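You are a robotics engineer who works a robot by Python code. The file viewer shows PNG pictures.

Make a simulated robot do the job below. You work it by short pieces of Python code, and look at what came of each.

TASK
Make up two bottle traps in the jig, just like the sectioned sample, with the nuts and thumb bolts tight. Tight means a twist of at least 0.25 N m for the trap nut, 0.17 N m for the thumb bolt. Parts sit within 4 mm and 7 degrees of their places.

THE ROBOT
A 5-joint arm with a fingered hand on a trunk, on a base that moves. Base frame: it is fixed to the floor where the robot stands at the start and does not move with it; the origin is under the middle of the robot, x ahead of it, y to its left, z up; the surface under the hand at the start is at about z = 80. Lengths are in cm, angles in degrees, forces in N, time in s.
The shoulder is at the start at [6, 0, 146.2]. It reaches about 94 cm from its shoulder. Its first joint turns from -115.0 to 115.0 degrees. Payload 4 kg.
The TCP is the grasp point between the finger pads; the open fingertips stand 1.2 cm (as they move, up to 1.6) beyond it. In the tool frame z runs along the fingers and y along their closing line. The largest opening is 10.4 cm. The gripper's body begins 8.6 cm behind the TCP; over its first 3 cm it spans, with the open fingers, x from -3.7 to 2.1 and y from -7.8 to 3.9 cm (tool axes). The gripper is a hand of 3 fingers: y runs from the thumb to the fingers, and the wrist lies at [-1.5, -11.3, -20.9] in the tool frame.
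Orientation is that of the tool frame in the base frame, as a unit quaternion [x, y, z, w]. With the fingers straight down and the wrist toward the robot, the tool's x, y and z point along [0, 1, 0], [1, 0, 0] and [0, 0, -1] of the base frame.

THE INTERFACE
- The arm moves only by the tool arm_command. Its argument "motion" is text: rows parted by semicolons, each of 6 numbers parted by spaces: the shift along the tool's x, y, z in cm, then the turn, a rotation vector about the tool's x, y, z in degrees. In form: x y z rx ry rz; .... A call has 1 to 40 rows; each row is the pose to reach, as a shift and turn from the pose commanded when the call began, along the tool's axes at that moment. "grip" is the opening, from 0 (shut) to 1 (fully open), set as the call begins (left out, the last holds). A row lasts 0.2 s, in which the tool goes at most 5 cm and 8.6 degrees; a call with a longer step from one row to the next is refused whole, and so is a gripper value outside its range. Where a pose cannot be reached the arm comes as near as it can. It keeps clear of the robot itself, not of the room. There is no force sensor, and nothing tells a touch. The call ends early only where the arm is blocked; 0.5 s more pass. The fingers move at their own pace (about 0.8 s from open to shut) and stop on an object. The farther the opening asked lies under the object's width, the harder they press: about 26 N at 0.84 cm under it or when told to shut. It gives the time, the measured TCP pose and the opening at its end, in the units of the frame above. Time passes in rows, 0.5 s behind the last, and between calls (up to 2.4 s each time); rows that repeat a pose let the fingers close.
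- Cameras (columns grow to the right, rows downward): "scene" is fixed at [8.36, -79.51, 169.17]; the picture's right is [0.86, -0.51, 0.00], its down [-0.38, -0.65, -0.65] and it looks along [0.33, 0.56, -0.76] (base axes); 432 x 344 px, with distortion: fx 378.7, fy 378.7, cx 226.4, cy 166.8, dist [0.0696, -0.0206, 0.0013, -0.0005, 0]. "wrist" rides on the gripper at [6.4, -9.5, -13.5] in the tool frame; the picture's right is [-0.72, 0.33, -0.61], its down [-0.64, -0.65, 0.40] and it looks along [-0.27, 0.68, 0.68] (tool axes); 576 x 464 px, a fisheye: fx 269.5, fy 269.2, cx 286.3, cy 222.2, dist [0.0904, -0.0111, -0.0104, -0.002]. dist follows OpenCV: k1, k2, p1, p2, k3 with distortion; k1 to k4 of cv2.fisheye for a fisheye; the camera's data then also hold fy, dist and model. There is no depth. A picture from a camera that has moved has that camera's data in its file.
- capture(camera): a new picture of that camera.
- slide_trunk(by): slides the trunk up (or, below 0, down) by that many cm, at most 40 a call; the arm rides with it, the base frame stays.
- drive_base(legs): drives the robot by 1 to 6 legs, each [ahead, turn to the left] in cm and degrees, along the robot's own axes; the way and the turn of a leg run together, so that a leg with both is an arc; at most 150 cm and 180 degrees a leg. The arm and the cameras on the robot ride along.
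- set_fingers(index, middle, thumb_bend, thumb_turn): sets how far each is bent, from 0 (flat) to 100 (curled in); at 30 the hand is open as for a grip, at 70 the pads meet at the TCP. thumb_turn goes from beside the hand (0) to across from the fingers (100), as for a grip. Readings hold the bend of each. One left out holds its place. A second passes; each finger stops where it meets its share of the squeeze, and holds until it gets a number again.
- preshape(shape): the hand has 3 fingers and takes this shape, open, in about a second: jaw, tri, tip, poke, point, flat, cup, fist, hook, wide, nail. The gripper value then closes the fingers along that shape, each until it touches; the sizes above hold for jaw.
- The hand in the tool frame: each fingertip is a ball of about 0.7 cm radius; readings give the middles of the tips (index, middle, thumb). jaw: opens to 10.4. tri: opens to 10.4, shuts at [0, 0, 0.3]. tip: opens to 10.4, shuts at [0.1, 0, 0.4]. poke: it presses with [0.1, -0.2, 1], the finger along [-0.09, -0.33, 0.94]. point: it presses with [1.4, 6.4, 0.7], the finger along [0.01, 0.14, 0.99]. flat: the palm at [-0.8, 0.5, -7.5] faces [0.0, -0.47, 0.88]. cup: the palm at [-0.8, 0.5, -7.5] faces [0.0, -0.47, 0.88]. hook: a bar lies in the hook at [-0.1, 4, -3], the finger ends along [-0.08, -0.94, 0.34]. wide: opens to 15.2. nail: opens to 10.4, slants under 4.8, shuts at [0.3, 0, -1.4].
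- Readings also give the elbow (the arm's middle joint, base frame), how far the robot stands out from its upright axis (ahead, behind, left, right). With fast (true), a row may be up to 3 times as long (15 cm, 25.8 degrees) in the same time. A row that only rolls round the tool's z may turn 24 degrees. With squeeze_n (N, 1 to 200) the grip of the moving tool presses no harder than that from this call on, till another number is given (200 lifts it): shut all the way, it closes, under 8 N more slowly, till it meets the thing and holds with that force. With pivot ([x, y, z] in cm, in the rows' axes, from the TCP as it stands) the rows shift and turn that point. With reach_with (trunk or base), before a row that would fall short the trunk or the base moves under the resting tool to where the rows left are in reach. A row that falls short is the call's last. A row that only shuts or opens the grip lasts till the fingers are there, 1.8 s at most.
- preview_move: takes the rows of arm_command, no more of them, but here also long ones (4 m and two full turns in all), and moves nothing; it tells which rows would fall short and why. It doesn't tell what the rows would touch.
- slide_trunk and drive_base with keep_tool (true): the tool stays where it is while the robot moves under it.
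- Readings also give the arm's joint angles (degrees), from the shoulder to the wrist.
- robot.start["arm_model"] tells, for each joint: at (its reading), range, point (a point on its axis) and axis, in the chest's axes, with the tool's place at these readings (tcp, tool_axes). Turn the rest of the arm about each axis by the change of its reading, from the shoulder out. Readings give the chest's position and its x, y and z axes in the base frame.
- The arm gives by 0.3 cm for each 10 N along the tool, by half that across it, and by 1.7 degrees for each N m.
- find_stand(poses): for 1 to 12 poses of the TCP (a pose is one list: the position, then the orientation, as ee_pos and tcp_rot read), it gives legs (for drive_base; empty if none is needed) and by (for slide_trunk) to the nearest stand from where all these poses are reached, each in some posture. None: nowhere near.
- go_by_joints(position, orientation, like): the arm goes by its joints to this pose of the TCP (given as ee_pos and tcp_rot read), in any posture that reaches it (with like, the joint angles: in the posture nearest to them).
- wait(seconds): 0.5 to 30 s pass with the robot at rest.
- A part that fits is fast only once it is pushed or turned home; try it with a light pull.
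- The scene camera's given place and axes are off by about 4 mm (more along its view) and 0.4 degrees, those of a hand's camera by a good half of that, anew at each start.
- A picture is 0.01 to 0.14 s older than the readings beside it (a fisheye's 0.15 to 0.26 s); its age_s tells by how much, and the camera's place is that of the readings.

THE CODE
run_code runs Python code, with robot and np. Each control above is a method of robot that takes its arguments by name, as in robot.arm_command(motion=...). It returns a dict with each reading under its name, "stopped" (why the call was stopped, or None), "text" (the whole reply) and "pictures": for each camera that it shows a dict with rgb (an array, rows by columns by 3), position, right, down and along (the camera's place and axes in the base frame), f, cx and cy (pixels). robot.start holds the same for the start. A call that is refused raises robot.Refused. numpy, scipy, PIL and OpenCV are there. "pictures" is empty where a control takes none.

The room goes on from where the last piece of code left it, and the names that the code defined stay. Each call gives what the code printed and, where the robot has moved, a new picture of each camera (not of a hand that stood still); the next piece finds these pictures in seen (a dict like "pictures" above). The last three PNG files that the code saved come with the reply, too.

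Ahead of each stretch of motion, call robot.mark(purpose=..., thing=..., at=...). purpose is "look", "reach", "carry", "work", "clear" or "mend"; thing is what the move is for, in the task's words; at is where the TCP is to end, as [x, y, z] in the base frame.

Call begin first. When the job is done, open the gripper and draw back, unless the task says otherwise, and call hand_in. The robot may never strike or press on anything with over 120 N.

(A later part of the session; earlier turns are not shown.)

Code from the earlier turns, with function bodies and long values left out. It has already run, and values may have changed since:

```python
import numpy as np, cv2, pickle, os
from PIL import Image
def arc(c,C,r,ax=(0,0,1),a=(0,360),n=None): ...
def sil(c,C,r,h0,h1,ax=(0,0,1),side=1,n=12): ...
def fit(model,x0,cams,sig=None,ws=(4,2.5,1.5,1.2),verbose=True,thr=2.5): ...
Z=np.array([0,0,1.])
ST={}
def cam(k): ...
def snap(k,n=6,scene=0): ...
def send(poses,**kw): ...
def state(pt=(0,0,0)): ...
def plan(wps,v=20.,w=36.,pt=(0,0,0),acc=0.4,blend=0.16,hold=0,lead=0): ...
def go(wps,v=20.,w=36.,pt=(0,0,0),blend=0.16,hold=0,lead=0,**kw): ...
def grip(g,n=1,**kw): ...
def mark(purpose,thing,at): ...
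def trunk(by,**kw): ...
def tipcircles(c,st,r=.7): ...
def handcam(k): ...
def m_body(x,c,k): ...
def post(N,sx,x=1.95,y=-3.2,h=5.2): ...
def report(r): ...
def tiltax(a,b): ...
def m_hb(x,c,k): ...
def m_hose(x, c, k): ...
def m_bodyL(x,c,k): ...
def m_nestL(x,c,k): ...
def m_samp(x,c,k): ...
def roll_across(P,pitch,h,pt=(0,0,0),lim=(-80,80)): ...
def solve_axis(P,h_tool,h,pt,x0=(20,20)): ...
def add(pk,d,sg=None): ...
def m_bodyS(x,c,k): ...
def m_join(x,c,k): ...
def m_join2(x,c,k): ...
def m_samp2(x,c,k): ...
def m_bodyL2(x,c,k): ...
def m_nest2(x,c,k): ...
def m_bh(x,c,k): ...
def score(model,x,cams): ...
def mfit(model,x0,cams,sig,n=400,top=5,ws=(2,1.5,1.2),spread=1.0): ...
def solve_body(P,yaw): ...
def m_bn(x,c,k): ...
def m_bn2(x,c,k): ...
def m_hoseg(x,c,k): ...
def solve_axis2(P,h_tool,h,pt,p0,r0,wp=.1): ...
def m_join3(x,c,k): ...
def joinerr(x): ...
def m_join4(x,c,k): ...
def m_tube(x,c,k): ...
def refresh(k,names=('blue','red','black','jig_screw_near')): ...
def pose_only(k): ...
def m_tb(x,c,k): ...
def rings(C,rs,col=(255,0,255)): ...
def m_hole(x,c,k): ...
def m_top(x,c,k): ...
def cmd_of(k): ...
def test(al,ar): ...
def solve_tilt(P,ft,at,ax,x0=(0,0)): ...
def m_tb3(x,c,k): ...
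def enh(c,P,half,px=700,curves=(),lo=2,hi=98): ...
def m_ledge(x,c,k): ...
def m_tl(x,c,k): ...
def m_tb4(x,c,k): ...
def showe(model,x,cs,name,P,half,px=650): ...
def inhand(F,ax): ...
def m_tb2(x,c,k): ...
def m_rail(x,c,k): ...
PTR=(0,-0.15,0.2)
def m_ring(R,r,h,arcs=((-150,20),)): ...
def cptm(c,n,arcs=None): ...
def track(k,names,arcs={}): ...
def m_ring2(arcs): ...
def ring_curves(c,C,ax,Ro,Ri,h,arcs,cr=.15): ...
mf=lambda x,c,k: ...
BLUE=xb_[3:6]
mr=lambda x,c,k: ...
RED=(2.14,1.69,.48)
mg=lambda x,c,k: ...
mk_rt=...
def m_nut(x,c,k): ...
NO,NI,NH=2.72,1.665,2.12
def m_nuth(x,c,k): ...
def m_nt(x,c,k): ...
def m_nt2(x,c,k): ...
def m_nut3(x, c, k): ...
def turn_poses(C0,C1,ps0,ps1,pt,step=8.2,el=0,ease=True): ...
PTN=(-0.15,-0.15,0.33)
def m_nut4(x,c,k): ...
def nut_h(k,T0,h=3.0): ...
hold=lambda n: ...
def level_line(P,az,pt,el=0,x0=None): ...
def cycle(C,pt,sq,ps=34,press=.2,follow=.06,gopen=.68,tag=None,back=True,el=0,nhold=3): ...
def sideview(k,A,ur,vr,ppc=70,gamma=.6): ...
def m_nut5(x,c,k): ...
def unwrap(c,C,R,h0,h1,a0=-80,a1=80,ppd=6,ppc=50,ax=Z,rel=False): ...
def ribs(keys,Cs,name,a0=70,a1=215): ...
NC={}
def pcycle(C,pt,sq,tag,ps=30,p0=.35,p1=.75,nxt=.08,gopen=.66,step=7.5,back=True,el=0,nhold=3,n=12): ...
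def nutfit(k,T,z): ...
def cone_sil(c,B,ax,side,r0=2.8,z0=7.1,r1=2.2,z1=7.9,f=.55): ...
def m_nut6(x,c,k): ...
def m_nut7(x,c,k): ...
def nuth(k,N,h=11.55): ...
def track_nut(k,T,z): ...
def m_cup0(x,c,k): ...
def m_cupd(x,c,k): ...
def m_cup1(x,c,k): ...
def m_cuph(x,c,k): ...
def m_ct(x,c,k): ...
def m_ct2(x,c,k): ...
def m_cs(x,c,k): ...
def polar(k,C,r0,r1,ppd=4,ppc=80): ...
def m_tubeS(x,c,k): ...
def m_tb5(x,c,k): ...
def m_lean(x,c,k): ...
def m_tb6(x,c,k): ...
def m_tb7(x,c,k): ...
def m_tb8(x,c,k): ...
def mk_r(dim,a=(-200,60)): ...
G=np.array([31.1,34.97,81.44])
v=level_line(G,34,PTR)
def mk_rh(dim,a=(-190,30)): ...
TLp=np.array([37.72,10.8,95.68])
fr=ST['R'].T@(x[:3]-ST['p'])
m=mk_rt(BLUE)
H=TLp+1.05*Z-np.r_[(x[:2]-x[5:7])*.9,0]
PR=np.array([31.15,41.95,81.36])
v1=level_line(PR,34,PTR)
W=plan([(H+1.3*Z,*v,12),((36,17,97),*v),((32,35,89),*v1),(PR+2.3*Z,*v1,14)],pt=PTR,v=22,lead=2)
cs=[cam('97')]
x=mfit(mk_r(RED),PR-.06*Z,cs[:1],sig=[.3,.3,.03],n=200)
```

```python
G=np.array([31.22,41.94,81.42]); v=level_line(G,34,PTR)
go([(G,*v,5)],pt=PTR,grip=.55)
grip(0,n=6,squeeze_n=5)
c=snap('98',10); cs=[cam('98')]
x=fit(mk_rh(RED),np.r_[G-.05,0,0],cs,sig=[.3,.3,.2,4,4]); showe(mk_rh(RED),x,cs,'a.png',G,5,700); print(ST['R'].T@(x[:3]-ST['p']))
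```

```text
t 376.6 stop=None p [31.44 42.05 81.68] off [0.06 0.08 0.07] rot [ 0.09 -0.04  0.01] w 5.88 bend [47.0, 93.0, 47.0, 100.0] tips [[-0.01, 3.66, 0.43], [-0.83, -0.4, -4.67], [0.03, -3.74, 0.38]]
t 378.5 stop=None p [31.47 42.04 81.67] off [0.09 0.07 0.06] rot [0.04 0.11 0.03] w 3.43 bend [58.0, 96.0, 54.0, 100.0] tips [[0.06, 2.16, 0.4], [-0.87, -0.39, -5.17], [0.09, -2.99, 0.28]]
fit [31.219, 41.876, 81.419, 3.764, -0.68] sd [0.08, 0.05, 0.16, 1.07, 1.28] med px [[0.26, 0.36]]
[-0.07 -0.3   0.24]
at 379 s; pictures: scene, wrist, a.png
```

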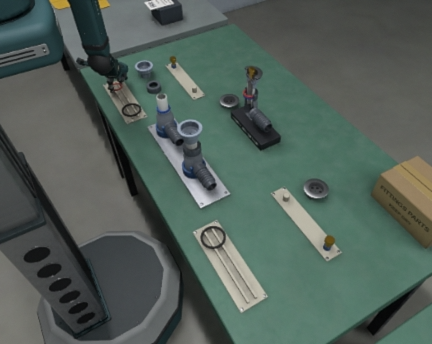

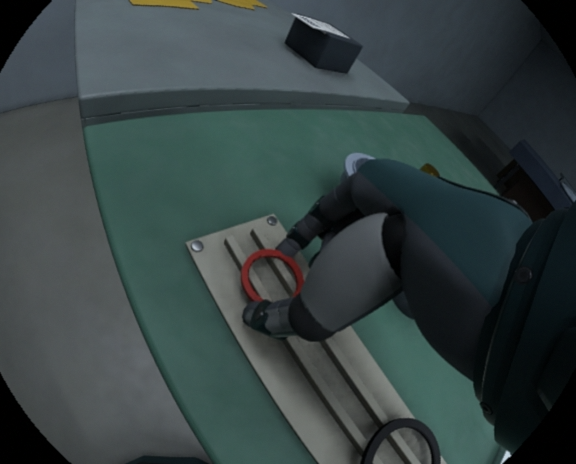

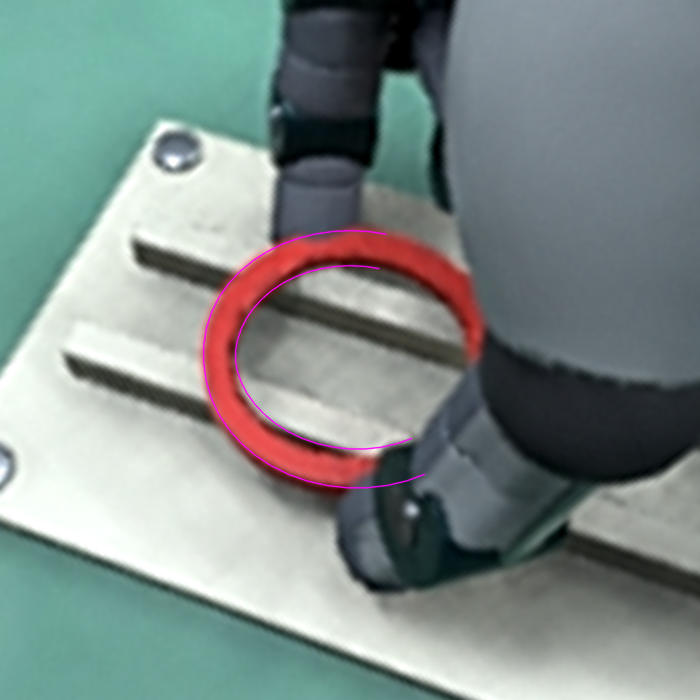

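```python
fr=ST['R'].T@(x[:3]-ST['p'])
mark('carry','red ring',TLp-2*Z)
go([(G+3*Z,*v,12),((34.5,24,95.5),*v),(TLp+[-.5,2,1.9],*v),(TLp+1.1*Z,*v,7)],pt=fr,v=22)
c=snap('99',12,scene=12); cs=[cam('99'),cam('s99')]
m=mk_rt(RED); x=mfit(m,np.r_[TLp+1.05*Z,1,0,TLp,0,-.15],cs,sig=[.25,.25,.2,5,5,.2,.2,.06,.15,.15],n=800)
showe(m,x,cs,'a.png',TLp,5,700); print(x[:3]-x[5:8])
```

```text
t 381.8 stop=None p [38.03 10.82 96.96] off [ 0.01  0.06 -0.07] rot [-0.07  0.03  0.02] w 3.57 bend [58.0, 97.0, 54.0, 100.0] tips [[-0.03, 2.23, 0.46], [-0.71, -0.31, -5.42], [0.0, -2.94, 0.36]]
fit [37.76, 10.625, 96.627, 0.375, 0.98, 37.631, 10.725, 95.677, 0.109, -0.157] sd [0.05, 0.01, 0.09, 0.75, 0.95, 0.04, 0.02, 0.05, 0.06, 0.11] med px [[0.13, 0.13, 0.08, 0.11, 0.62], [0.11, 1.08, 0.32, 0.31, 0.84, 0.47, 0.23]]
[ 0.13 -0.1   0.95]
at 382 s; pictures: scene, wrist, a.png
```

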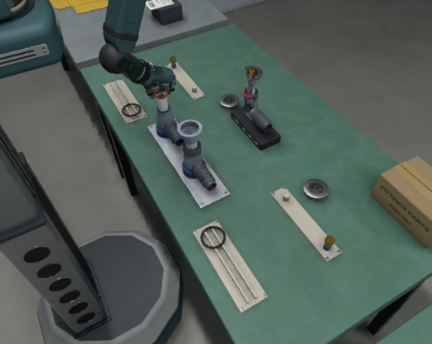

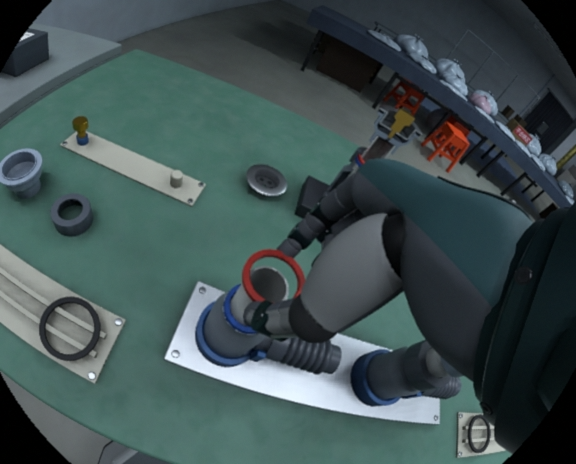

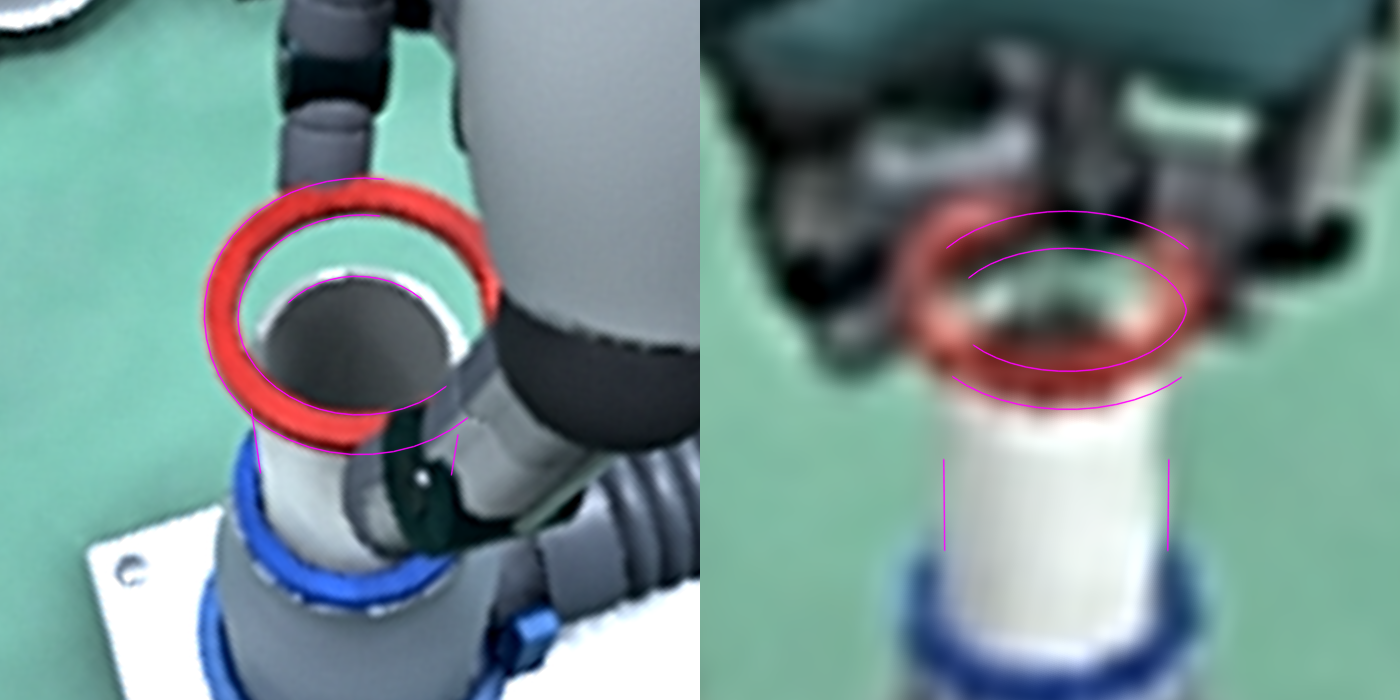

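```python
H=TLp+1.1*Z-np.array([.06,-.09,0])
go([(H-.3*Z,*v,2),(H-1.65*Z,*v,3)],pt=fr)
c=snap('100',8); cs=[cam('100')]
x=fit(mk_rh(RED,(-120,30)),np.r_[ST['p']+ST['R']@fr,0,0],cs,sig=[.3,.3,.3,5,5]); showe(mk_rh(RED,(-120,30)),x,cs,'a.png',TLp,5,700); print(ST['R'].T@(x[:3]-ST['p']),fr)
```

```text
t 383.7 stop=None p [37.97 10.72 95.24] off [ 0.01 -0.13 -0.14] rot [-0.08  0.02 -0.08] w 3.52 bend [58.0, 97.0, 54.0, 100.0] tips [[-0.03, 2.23, 0.46], [-0.71, -0.31, -5.42], [0.0, -2.94, 0.36]]
fit [37.645, 10.782, 95.065, -0.761, 1.208] sd [0.12, 0.02, 0.22, 1.9, 2.51] med px [[0.19, 0.28]]
[-0.03 -0.33  0.17] [-0.07 -0.3   0.24]
at 384 s; pictures: scene, wrist, a.png
```

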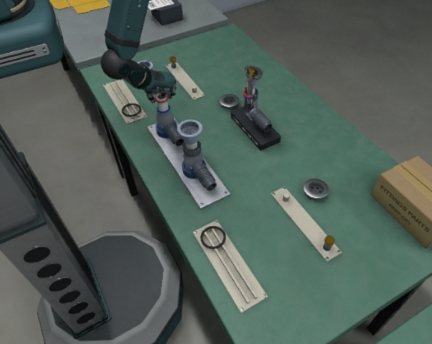

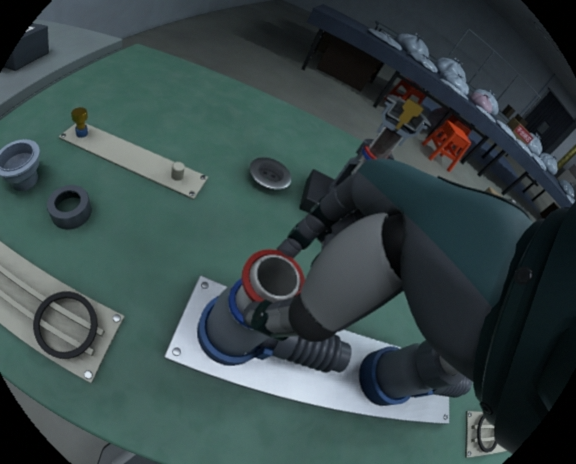

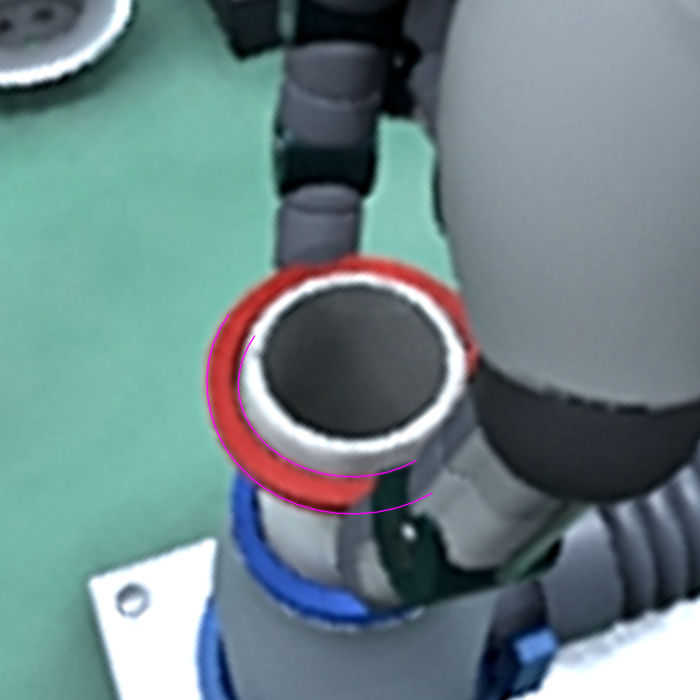

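```python
go([(H-3.0*Z,*v,5)],pt=fr)
mark('clear','red ring',TLp+2.5*Z)
go([(H+1.4*Z,*v,12),((38.5,16,97.3),v[0]*.6,v[1]*.6)],pt=PTR,v=22,lead=2,grip=.58)
snap('101',6,scene=8)
robot.preshape(shape='jaw')
NUTL=np.array([43.28,35.13,82.15]); PTU=(-0.2,-0.15,0.25)
mark('reach','trap nut',NUTL-Z)
go([((42,30,90),0,0),(NUTL+2.6*Z,0,0,14)],pt=PTU,v=22,grip=.74)
c=snap('102',10); cs=[cam('102')]
def m_nutS(x,c,k):
    T=np.array(x[:3]); return [arc(c,T,NI,a=(-220,50)),arc(c,T,NO-.1,a=(150,250)),sil(c,T,NO,-NH+.3,-.3,side=-1,n=6),arc(c,T-(NH-.05)*Z,NO,a=(-80,10))]
x=mfit(m_nutS,NUTL,cs[:1],sig=[.3,.3,.05],n=200)
Image.fromarray(np.hstack([enh(cam('101'),TLp-3*Z,5,600)[1],enh(cam('s101'),TLp-3*Z,5,600)[1],enh(cs[0],NUTL,5,600,curves=m_nutS(x,cs[0],0))[1]])).save('a.png')
```

```text
t 384.9 stop=None p [38.03 10.8  94.03] off [ 0.07 -0.05 -0.  ] rot [-0.08  0.02 -0.08] w 3.52 bend [58.0, 97.0, 54.0, 100.0] tips [[-0.03, 2.23, 0.46], [-0.71, -0.31, -5.42], [0.0, -2.94, 0.36]]
t 388.2 stop=None p [38.59 16.11 97.42] off [-0.06  0.12 -0.08] rot [-0.06 -0.12  0.04] w 6.43 bend [46.0, 93.0, 45.0, 100.0] tips [[-0.01, 3.75, 0.48], [-0.81, -0.43, -4.82], [0.05, -3.9, 0.3]]
t 391.8 stop=None p [43.32 35.53 84.91] off [ 0.06  0.15 -0.09] rot [-0.06  0.15 -0.03] w 7.72 bend [40.0, 40.0, 41.0, 99.0] tips [[0.64, 4.52, 0.39], [-1.14, 4.55, 0.39], [0.03, -4.56, 0.32]]
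fit [43.313, 35.048, 82.189] sd [0.03, 0.01, 0.04] med px [[0.12, 0.15, 0.37, 0.32]]
at 392 s; pictures: scene, wrist, a.png
```

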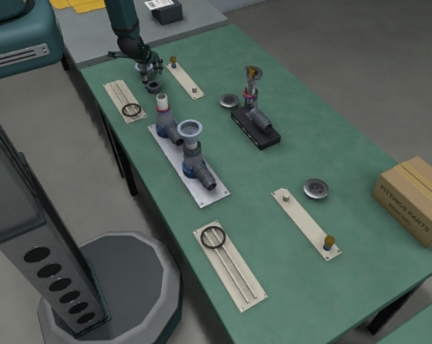

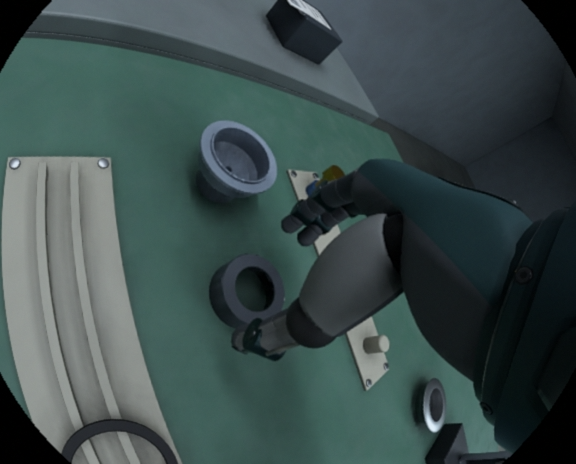

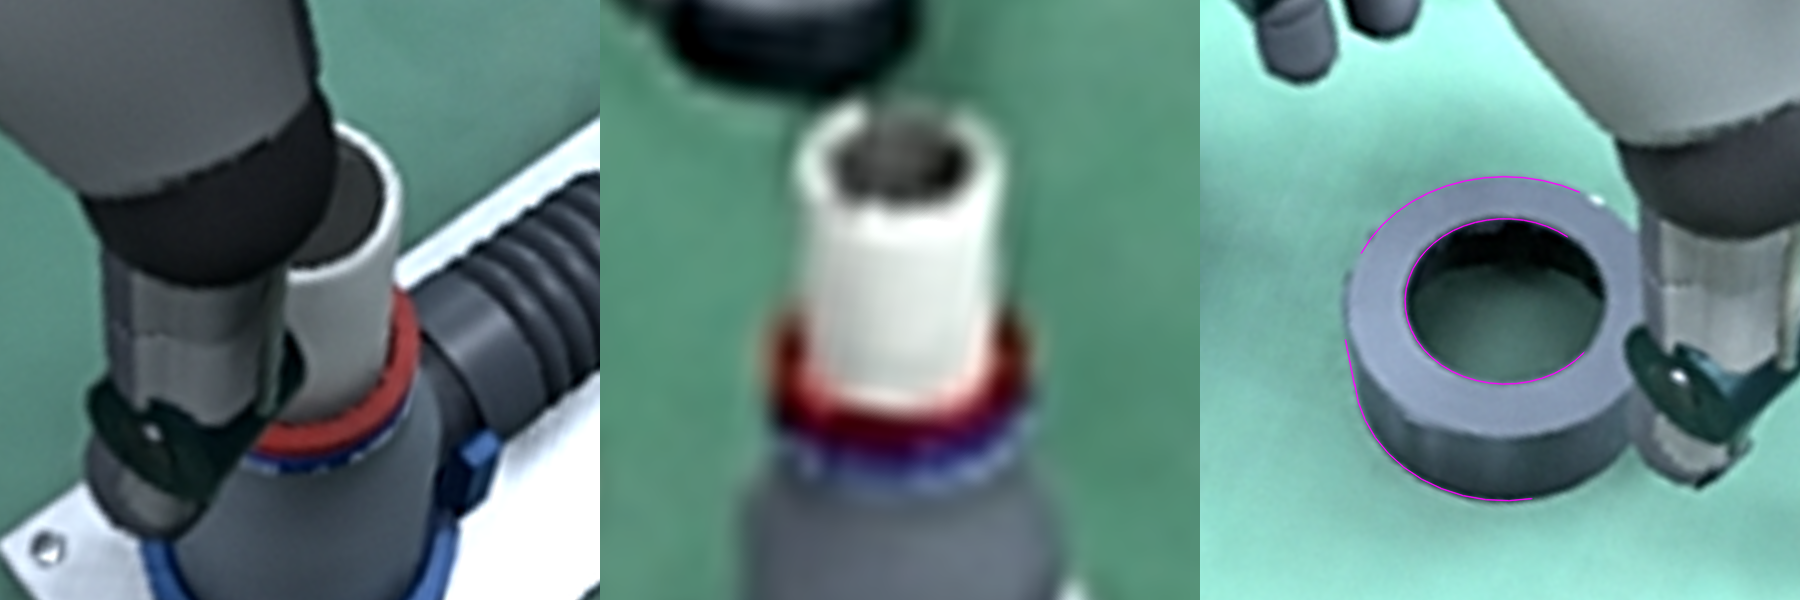

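```python
G=np.array([43.28,34.98,81.22])
go([(G,0,0,7)],pt=PTU,grip=.7)
grip(0,n=3,squeeze_n=10)
c=snap('103',10); cs=[cam('103')]
x=fit(m_nuth,[43.3,35.05,82.2,0,0],cs,sig=[.3,.3,.15,3,3]); fn=ST['R'].T@(x[:3]-ST['p']); an=ST['R'].T@tiltax(x[3],x[4]); print(fn,an)
showe(m_nuth,x,cs,'b.png',G,5,600)
H=TLp+[-.04,-.03,NH+.45]; v=np.zeros(2) if np.hypot(x[3],x[4])<1.5 else solve_tilt(H,fn,an,Z); print(v)
mark('carry','trap nut',TLp-3.5*Z)
go([(x[:3]+4*Z,0,0,12),((40,21,97.3),*v),(H+[.3,2,.7],*v),(H,*v,7)],pt=fn,v=22)
c=snap('104',12,scene=12); cs=[cam('104'),cam('s104')]
x=mfit(m_nt,np.r_[H,0,0,TLp,0,-.15],cs,sig=[.2,.2,.2,3,3,.2,.2,.06,.15,.15],n=800)
showe(m_nt,x,cs,'a.png',TLp,5,700); print(x[:3]-x[5:8])
```

```text
t 393.5 stop=None p [43.29 35.25 81.4 ] off [ 0.03  0.02 -0.07] rot [-0.16  0.2   0.09] w 7.45 bend [42.0, 42.0, 41.0, 99.0] tips [[0.59, 4.38, 0.47], [-1.1, 4.44, 0.42], [-0.03, -4.35, 0.28]]
t 395.4 stop=None p [43.3  35.26 81.44] off [ 0.04  0.03 -0.03] rot [-0.16  0.2   0.09] w 4.54 bend [53.0, 54.0, 52.0, 100.0] tips [[0.65, 2.98, 0.38], [-1.14, 2.77, 0.33], [0.04, -3.33, 0.31]]
fit [43.263, 35.038, 82.318, 0.862, 0.531] sd [0.05, 0.02, 0.07, 0.43, 0.65] med px [[0.16, 0.24, 0.63, 0.25]]
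[-0.14 -0.18 -0.88] [-0.    0.01 -1.  ]
[0. 0.]
t 398.4 stop=None p [37.77 11.02 97.31] off [-0.04  0.06 -0.06] rot [-0.14 -0.18  0.2 ] w 4.56 bend [54.0, 55.0, 52.0, 100.0] tips [[0.58, 2.72, 0.36], [-1.12, 2.62, 0.41], [-0.05, -3.35, 0.25]]
fit [37.667, 10.757, 98.159, 0.139, 0.089, 37.78, 10.967, 95.711, -0.09, -0.223] sd [0.05, 0.01, 0.06, 0.5, 0.57, 0.04, 0.03, 0.05, 0.06, 0.08] med px [[0.13, 0.39, 0.98, 0.29, 0.53, 0.92, 0.34], [0.17, 0.12, 0.07, 0.21, 0.65]]
[-0.11 -0.21  2.45]
at 398 s; pictures: scene, wrist, b.png, a.png
```

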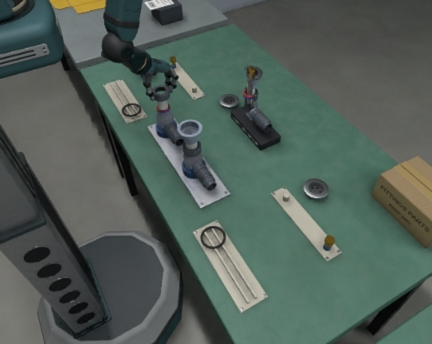

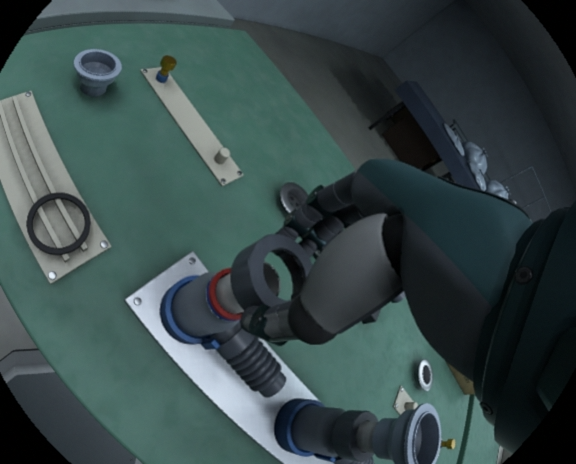

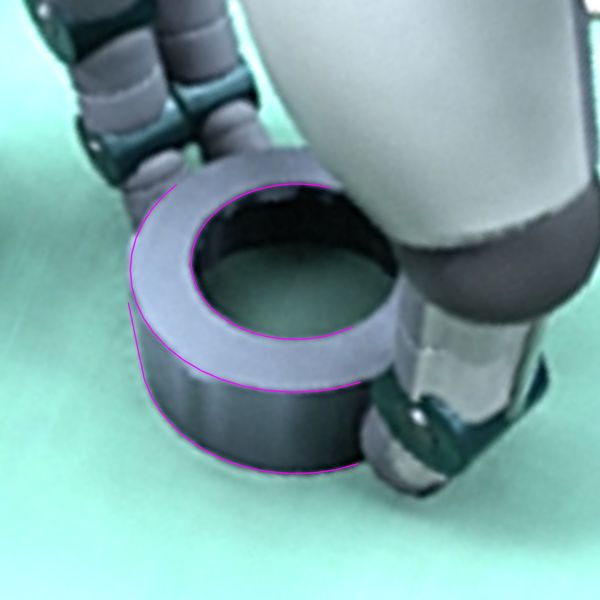

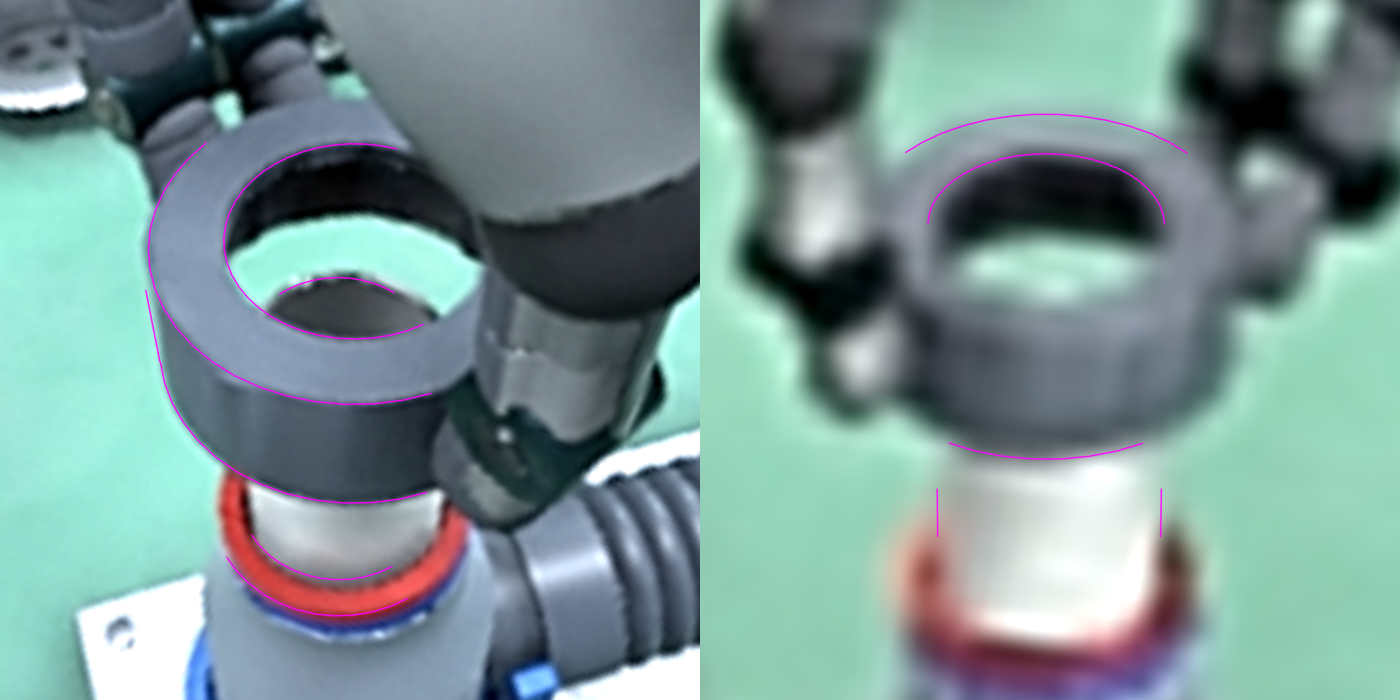

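```python
H=H+[.05,.1,0]; H[2]=TLp[2]+.85
go([(H,*v,4)],pt=fn)
c=snap('105',12,scene=12); cs=[cam('105'),cam('s105')]
x=mfit(m_nt2,np.r_[H-[0,0,.08],0,0,TLp,0,-.15],cs,sig=[.2,.2,.2,3,3,.2,.2,.06,.15,.15],n=800)
showe(m_nt2,x,cs,'a.png',TLp,4.5,700); print(x[:3]-x[5:8])
```

```text
t 399.9 stop=None p [38.06 11.13 95.74] off [0.2  0.07 0.09] rot [-0.14 -0.18  0.04] w 4.53 bend [54.0, 54.0, 53.0, 100.0] tips [[0.58, 2.72, 0.36], [-0.98, 2.68, 0.38], [-0.05, -3.35, 0.25]]
fit [37.854, 10.807, 96.628, 0.594, 0.077, 37.667, 10.88, 95.808, -0.098, -0.209] sd [0.04, 0.01, 0.05, 0.51, 0.58, 0.03, 0.01, 0.04, 0.05, 0.07] med px [[0.22, 0.38, 0.83, 0.23, 0.19, 0.28, 0.46], [0.1, 0.07, 0.09, 0.67, 0.86, 0.36, 0.98, 0.22]]
[ 0.19 -0.07  0.82]
at 400 s; pictures: scene, wrist, a.png
```

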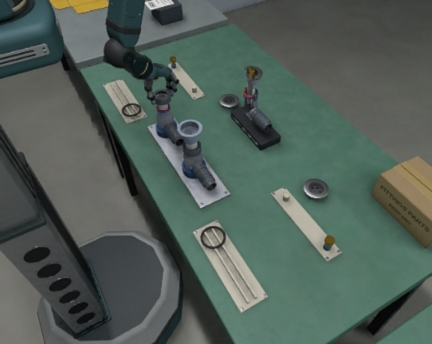

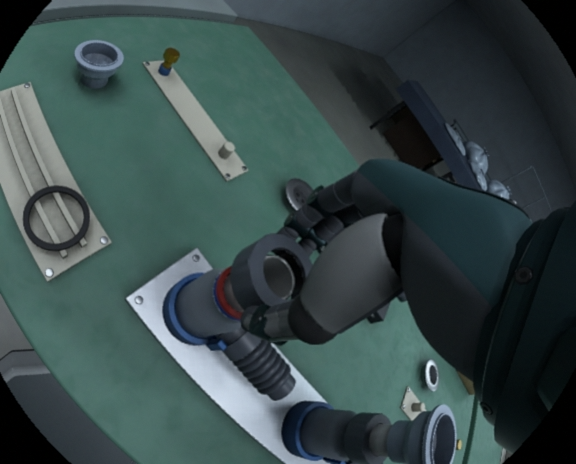

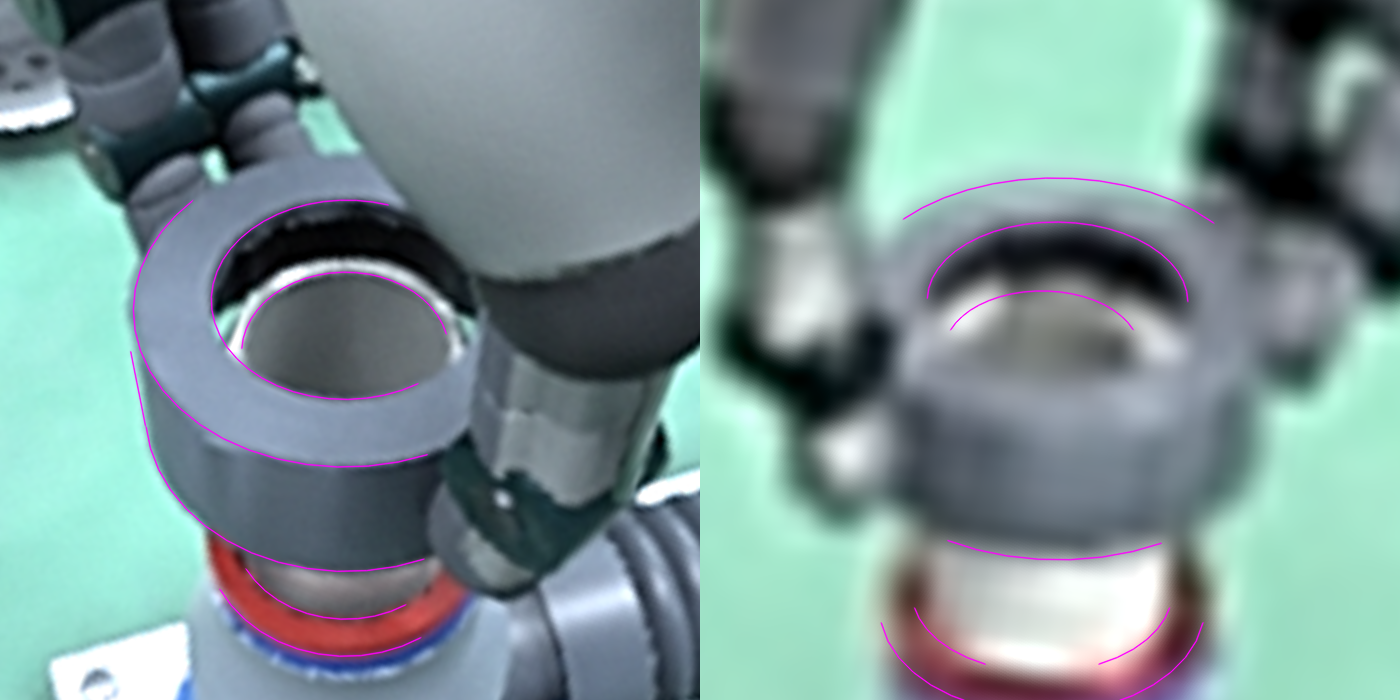

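```python
H=H+[-.08,.04,0]
go([(H-1.5*Z,*v,2.5)],pt=fn)
c=snap('106',10,scene=10); cs=[cam('106'),cam('s106')]
def m_nt3(x,c,k):
    C=np.array(x[:3]); ax=tiltax(x[3],x[4]); T=np.array(x[5:8])
    return [arc(c,C,NI,ax,(-90,20)),arc(c,C,NO-.1,ax,(-130,20)),sil(c,C,NO,-NH+.3,-.3,ax,side=-1,n=6),arc(c,C-(NH-.05)*ax,NO,ax,(-80,20)),arc(c,T,1.32,a=(-200,50))]
x=mfit(m_nt3,np.r_[H-1.5*Z,0,0,TLp],cs[:1],sig=[.2,.2,.3,3,3,.2,.2,.06],n=500)
showe(m_nt3,x,cs,'a.png',TLp,4.5,700); print(x[:3]-x[5:8])
```

```text
t 401.7 stop=None p [37.77 11.04 94.05] off [-0.01 -0.06 -0.1 ] rot [-0.14 -0.18 -0.08] w 4.53 bend [54.0, 54.0, 53.0, 100.0] tips [[0.58, 2.72, 0.36], [-0.98, 2.68, 0.38], [0.12, -3.31, 0.28]]
fit [37.63, 10.815, 94.992, 1.516, 0.346, 37.641, 10.863, 95.673] sd [0.07, 0.02, 0.11, 0.56, 0.68, 0.04, 0.02, 0.05] med px [[0.18, 0.41, 0.74, 0.1, 0.08]]
[-0.01 -0.05 -0.68]
at 402 s; pictures: scene, wrist, a.png
```

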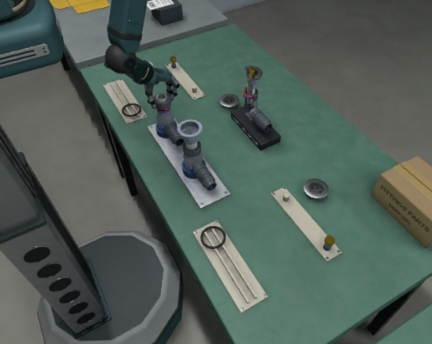

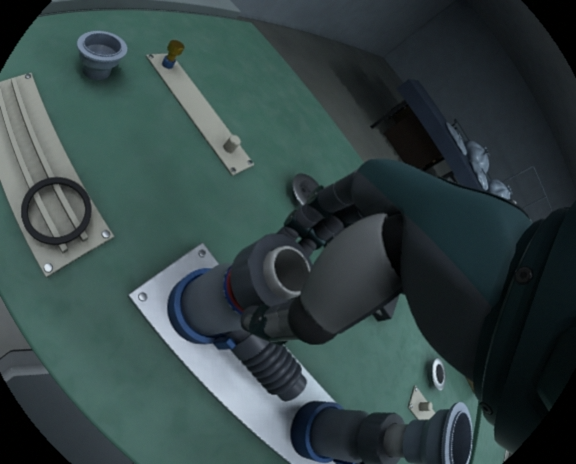

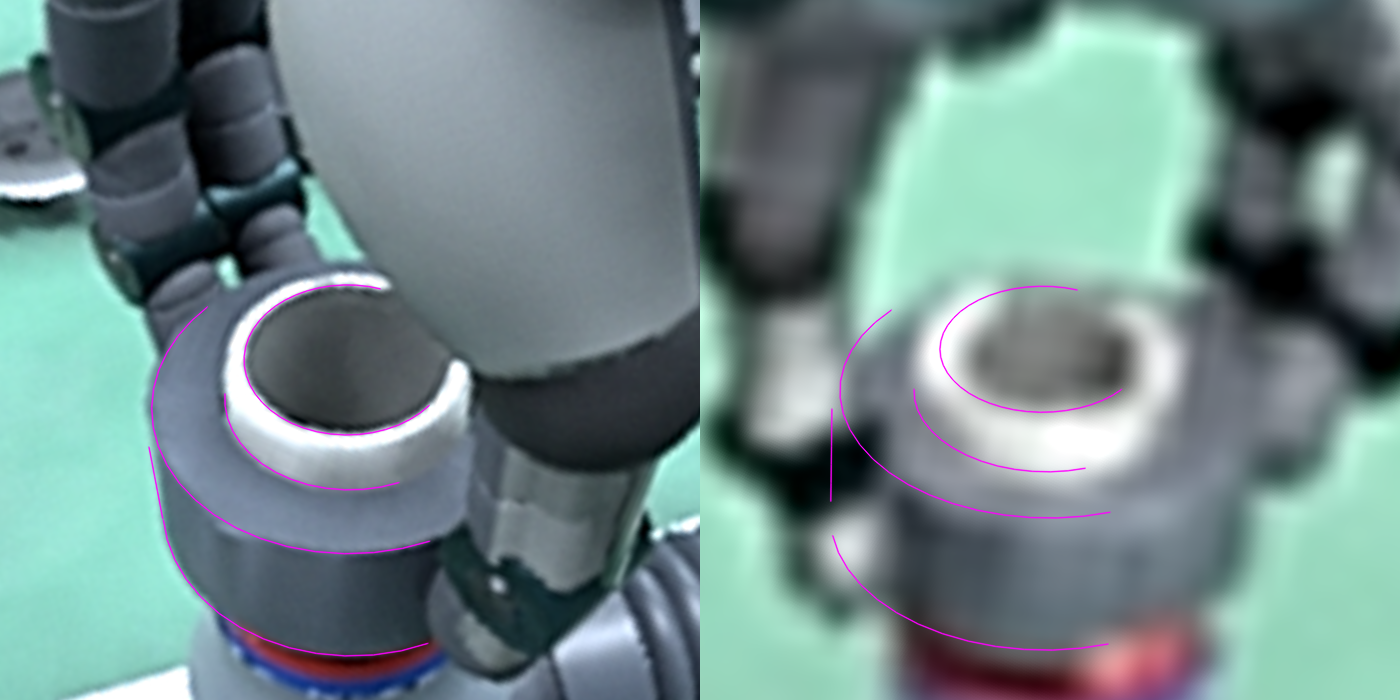

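```python
Hn=H.copy(); Hn[2]=92.62
go([(Hn,*v,3)],pt=fn)
c=snap('107',10,scene=12); cs=[cam('107'),cam('s107')]
T0L=np.array([37.68,10.85,95.66])
x=mfit(m_nt3,np.r_[Hn+.1*Z,0,0,T0L],cs[:1],sig=[.2,.2,.3,3,3,.2,.2,.06],n=500); print(x[:3]-x[5:8])
y=fit(m_nut7,np.r_[37.65,10.65,95.58,2.93],[cam('s107')],sig=[.3,.3,.001,.3],ws=(2,1.5,1.2))
Image.fromarray(np.hstack([enh(cs[0],TLp-2*Z,5,700,curves=m_nt3(x,cs[0],0))[1],enh(cs[1],TLp-2*Z,5,700,curves=m_nut7(y,cs[1],0))[1]])).save('a.png')
```

```text
t 403.6 stop=None p [37.81 11.15 91.77] off [0.03 0.05 0.03] rot [ 0.09 -0.07 -0.08] w 4.47 bend [54.0, 55.0, 51.0, 100.0] tips [[0.58, 2.72, 0.36], [-0.98, 2.68, 0.38], [0.07, -3.39, 0.33]]
fit [37.594, 10.97, 92.78, 1.612, 0.953, 37.585, 11.012, 95.642] sd [0.08, 0.02, 0.12, 0.64, 0.69, 0.06, 0.02, 0.05] med px [[0.3, 0.38, 0.71, 0.08, 0.14]]
[ 0.01 -0.04 -2.86]
fit [37.712, 10.867, 95.58, 2.908] sd [0.04, 0.05, 0.0, 0.07] med px [[0.12, 0.11, 0.33]]
at 404 s; pictures: scene, wrist, a.png
```

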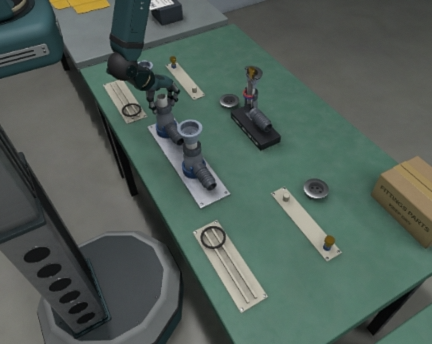

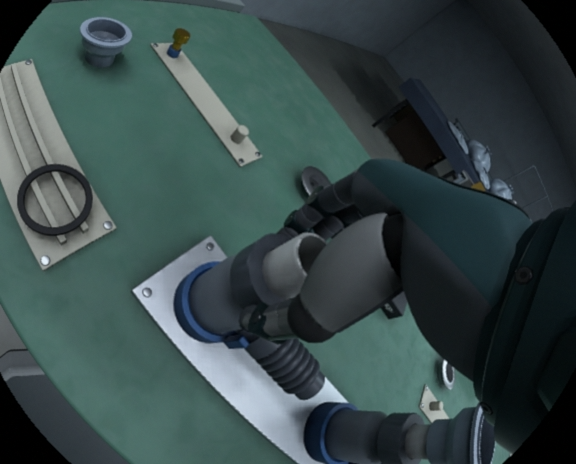

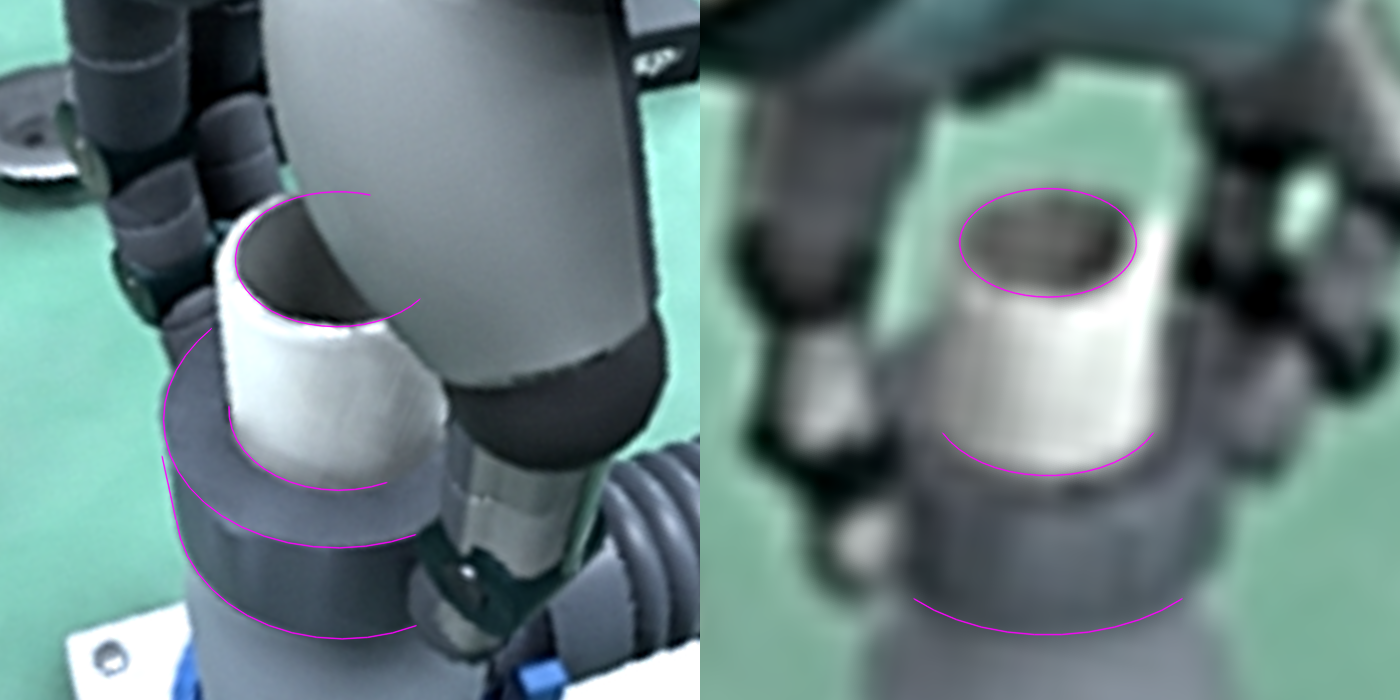

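```python
s=state(PTN); print(s); CL=s[:3].copy(); T0L=np.array([37.7,10.87,95.62])
mark('work','trap nut',CL)
send(turn_poses(CL-.08*Z,CL-.2*Z,0,-35,PTN,step=7))
snap('108e',4)
z=92.68; CL[2]=z-.85
send(hold(2)+turn_poses(CL-.1*Z,CL,-35,35,PTN,step=14),grip=.66,fast=True)
k='108'; snap(k,12,scene=12); z=track_nut(k,T0L,z)
cs=[cam(k),cam('s'+k)]; showe(m_nut5,NC[k],cs,'b.png',TLp-3*Z,6,600)
```

```text
[37.68 10.91 91.41  0.    0.01]
t 405.6 stop=None p [37.85 10.79 91.78] off [ 0.03 -0.06  0.2 ] rot [-0.16 -0.03  0.14] w 4.48 bend [54.0, 55.0, 51.0, 100.0] tips [[0.58, 2.72, 0.36], [-1.03, 2.72, 0.29], [-0.01, -3.46, 0.33]]
t 408.6 stop=None p [37.58 11.22 92.18] off [0.03 0.02 0.12] rot [-0.18  0.13  0.02] w 7.03 bend [43.0, 43.0, 43.0, 99.0] tips [[0.59, 4.05, 0.42], [-1.13, 4.28, 0.4], [0.04, -4.17, 0.21]]
108 nut [37.79 10.91 92.71  1.36  1.54] under tube top 2.90 tube xy 37.70 10.82
at 409 s; pictures: scene, wrist, b.png
```

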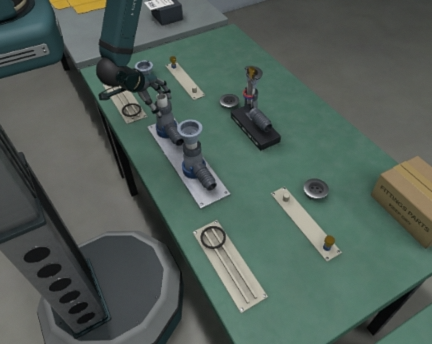

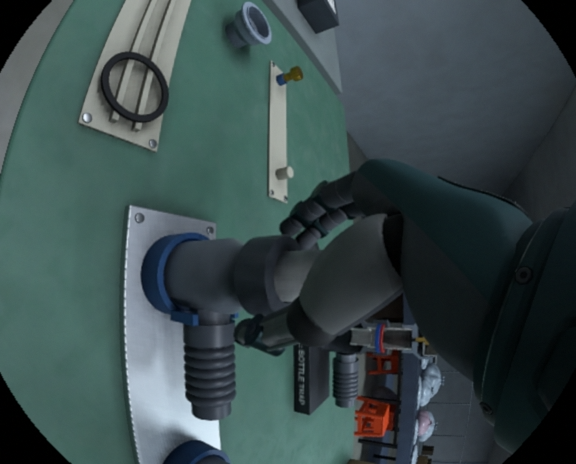

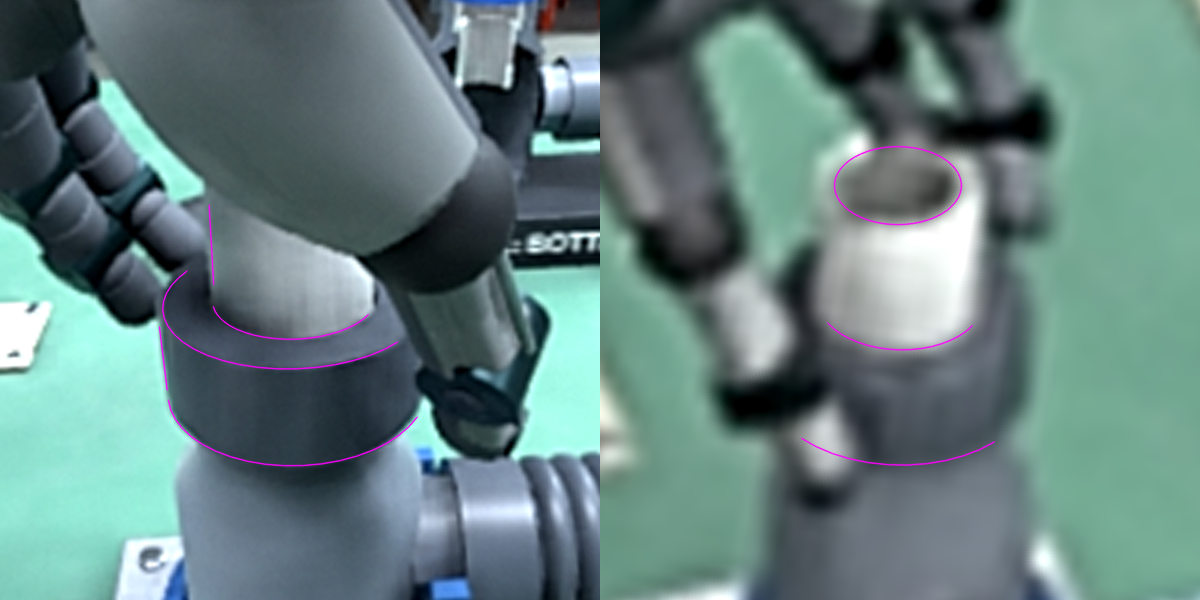

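```python
CL[:2]=[37.7,10.88]; ZS=[]
for i,k in enumerate(['109','110','111']):
    CL[2]=z-.8
    pcycle(CL,PTN,10,k,ps=35,p0=.1,p1=.3,nxt=.05,step=8.2,nhold=2,n=8); zz=track_nut(k,T0L,z-.04); z=min(z-.02,(zz+z-.045)/2)
    if NC[k][2]>z+.3: break
ks=['108','109','110','111']; ribs(ks,[NC[k][:3] for k in ks],'a.png',105,250)
```

```text
t 413.0 stop=None p [37.79 10.79 91.87] off [-0.05 -0.03 -0.07] rot [ 0.   -0.16  0.04] w 4.45 bend [54.0, 54.0, 53.0, 100.0] tips [[0.61, 2.92, 0.39], [-1.07, 2.68, 0.41], [0.05, -3.22, 0.23]]
t 416.3 stop=None p [37.66 11.19 92.13] off [0.09 0.02 0.07] rot [-0.08 -0.26  0.11] w 6.87 bend [44.0, 43.0, 44.0, 99.0] tips [[0.59, 4.14, 0.53], [-1.04, 4.12, 0.36], [0.01, -4.31, 0.31]]
109 nut [37.8  10.92 92.7   1.38  1.02] under tube top 2.94 tube xy 37.71 10.80
t 420.3 stop=None p [37.78 10.84 91.96] off [-0.06  0.02  0.06] rot [-0.04 -0.05 -0.02] w 4.41 bend [53.0, 54.0, 51.0, 100.0] tips [[0.63, 2.94, 0.38], [-1.22, 2.78, 0.35], [0.03, -3.32, 0.3]]
t 423.4 stop=None p [37.58 11.24 92.03] off [0.01 0.07 0.01] rot [-0.2   0.17  0.16] w 7.14 bend [43.0, 44.0, 42.0, 99.0] tips [[0.59, 4.19, 0.38], [-1.01, 4.07, 0.38], [0.0, -4.3, 0.3]]
110 nut [37.71 10.9  92.64  1.7   1.04] under tube top 2.99 tube xy 37.73 10.78
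t 427.6 stop=None p [37.9  10.67 91.76] off [ 0.06 -0.15 -0.09] rot [-0.12  0.1  -0.4 ] w 4.44 bend [55.0, 55.0, 53.0, 99.0] tips [[0.68, 2.57, 0.36], [-1.06, 2.7, 0.38], [0.08, -3.53, 0.32]]
t 430.6 stop=None p [37.6  11.11 91.93] off [ 0.03 -0.06 -0.04] rot [-0.35  0.08  0.05] w 6.91 bend [43.0, 43.0, 44.0, 99.0] tips [[0.54, 4.18, 0.4], [-1.14, 4.18, 0.4], [0.06, -4.37, 0.3]]
111 nut [37.76 11.02 92.47  1.06  2.1 ] under tube top 3.07 tube xy 37.68 10.86
at 431 s; pictures: scene, wrist, a.png
```

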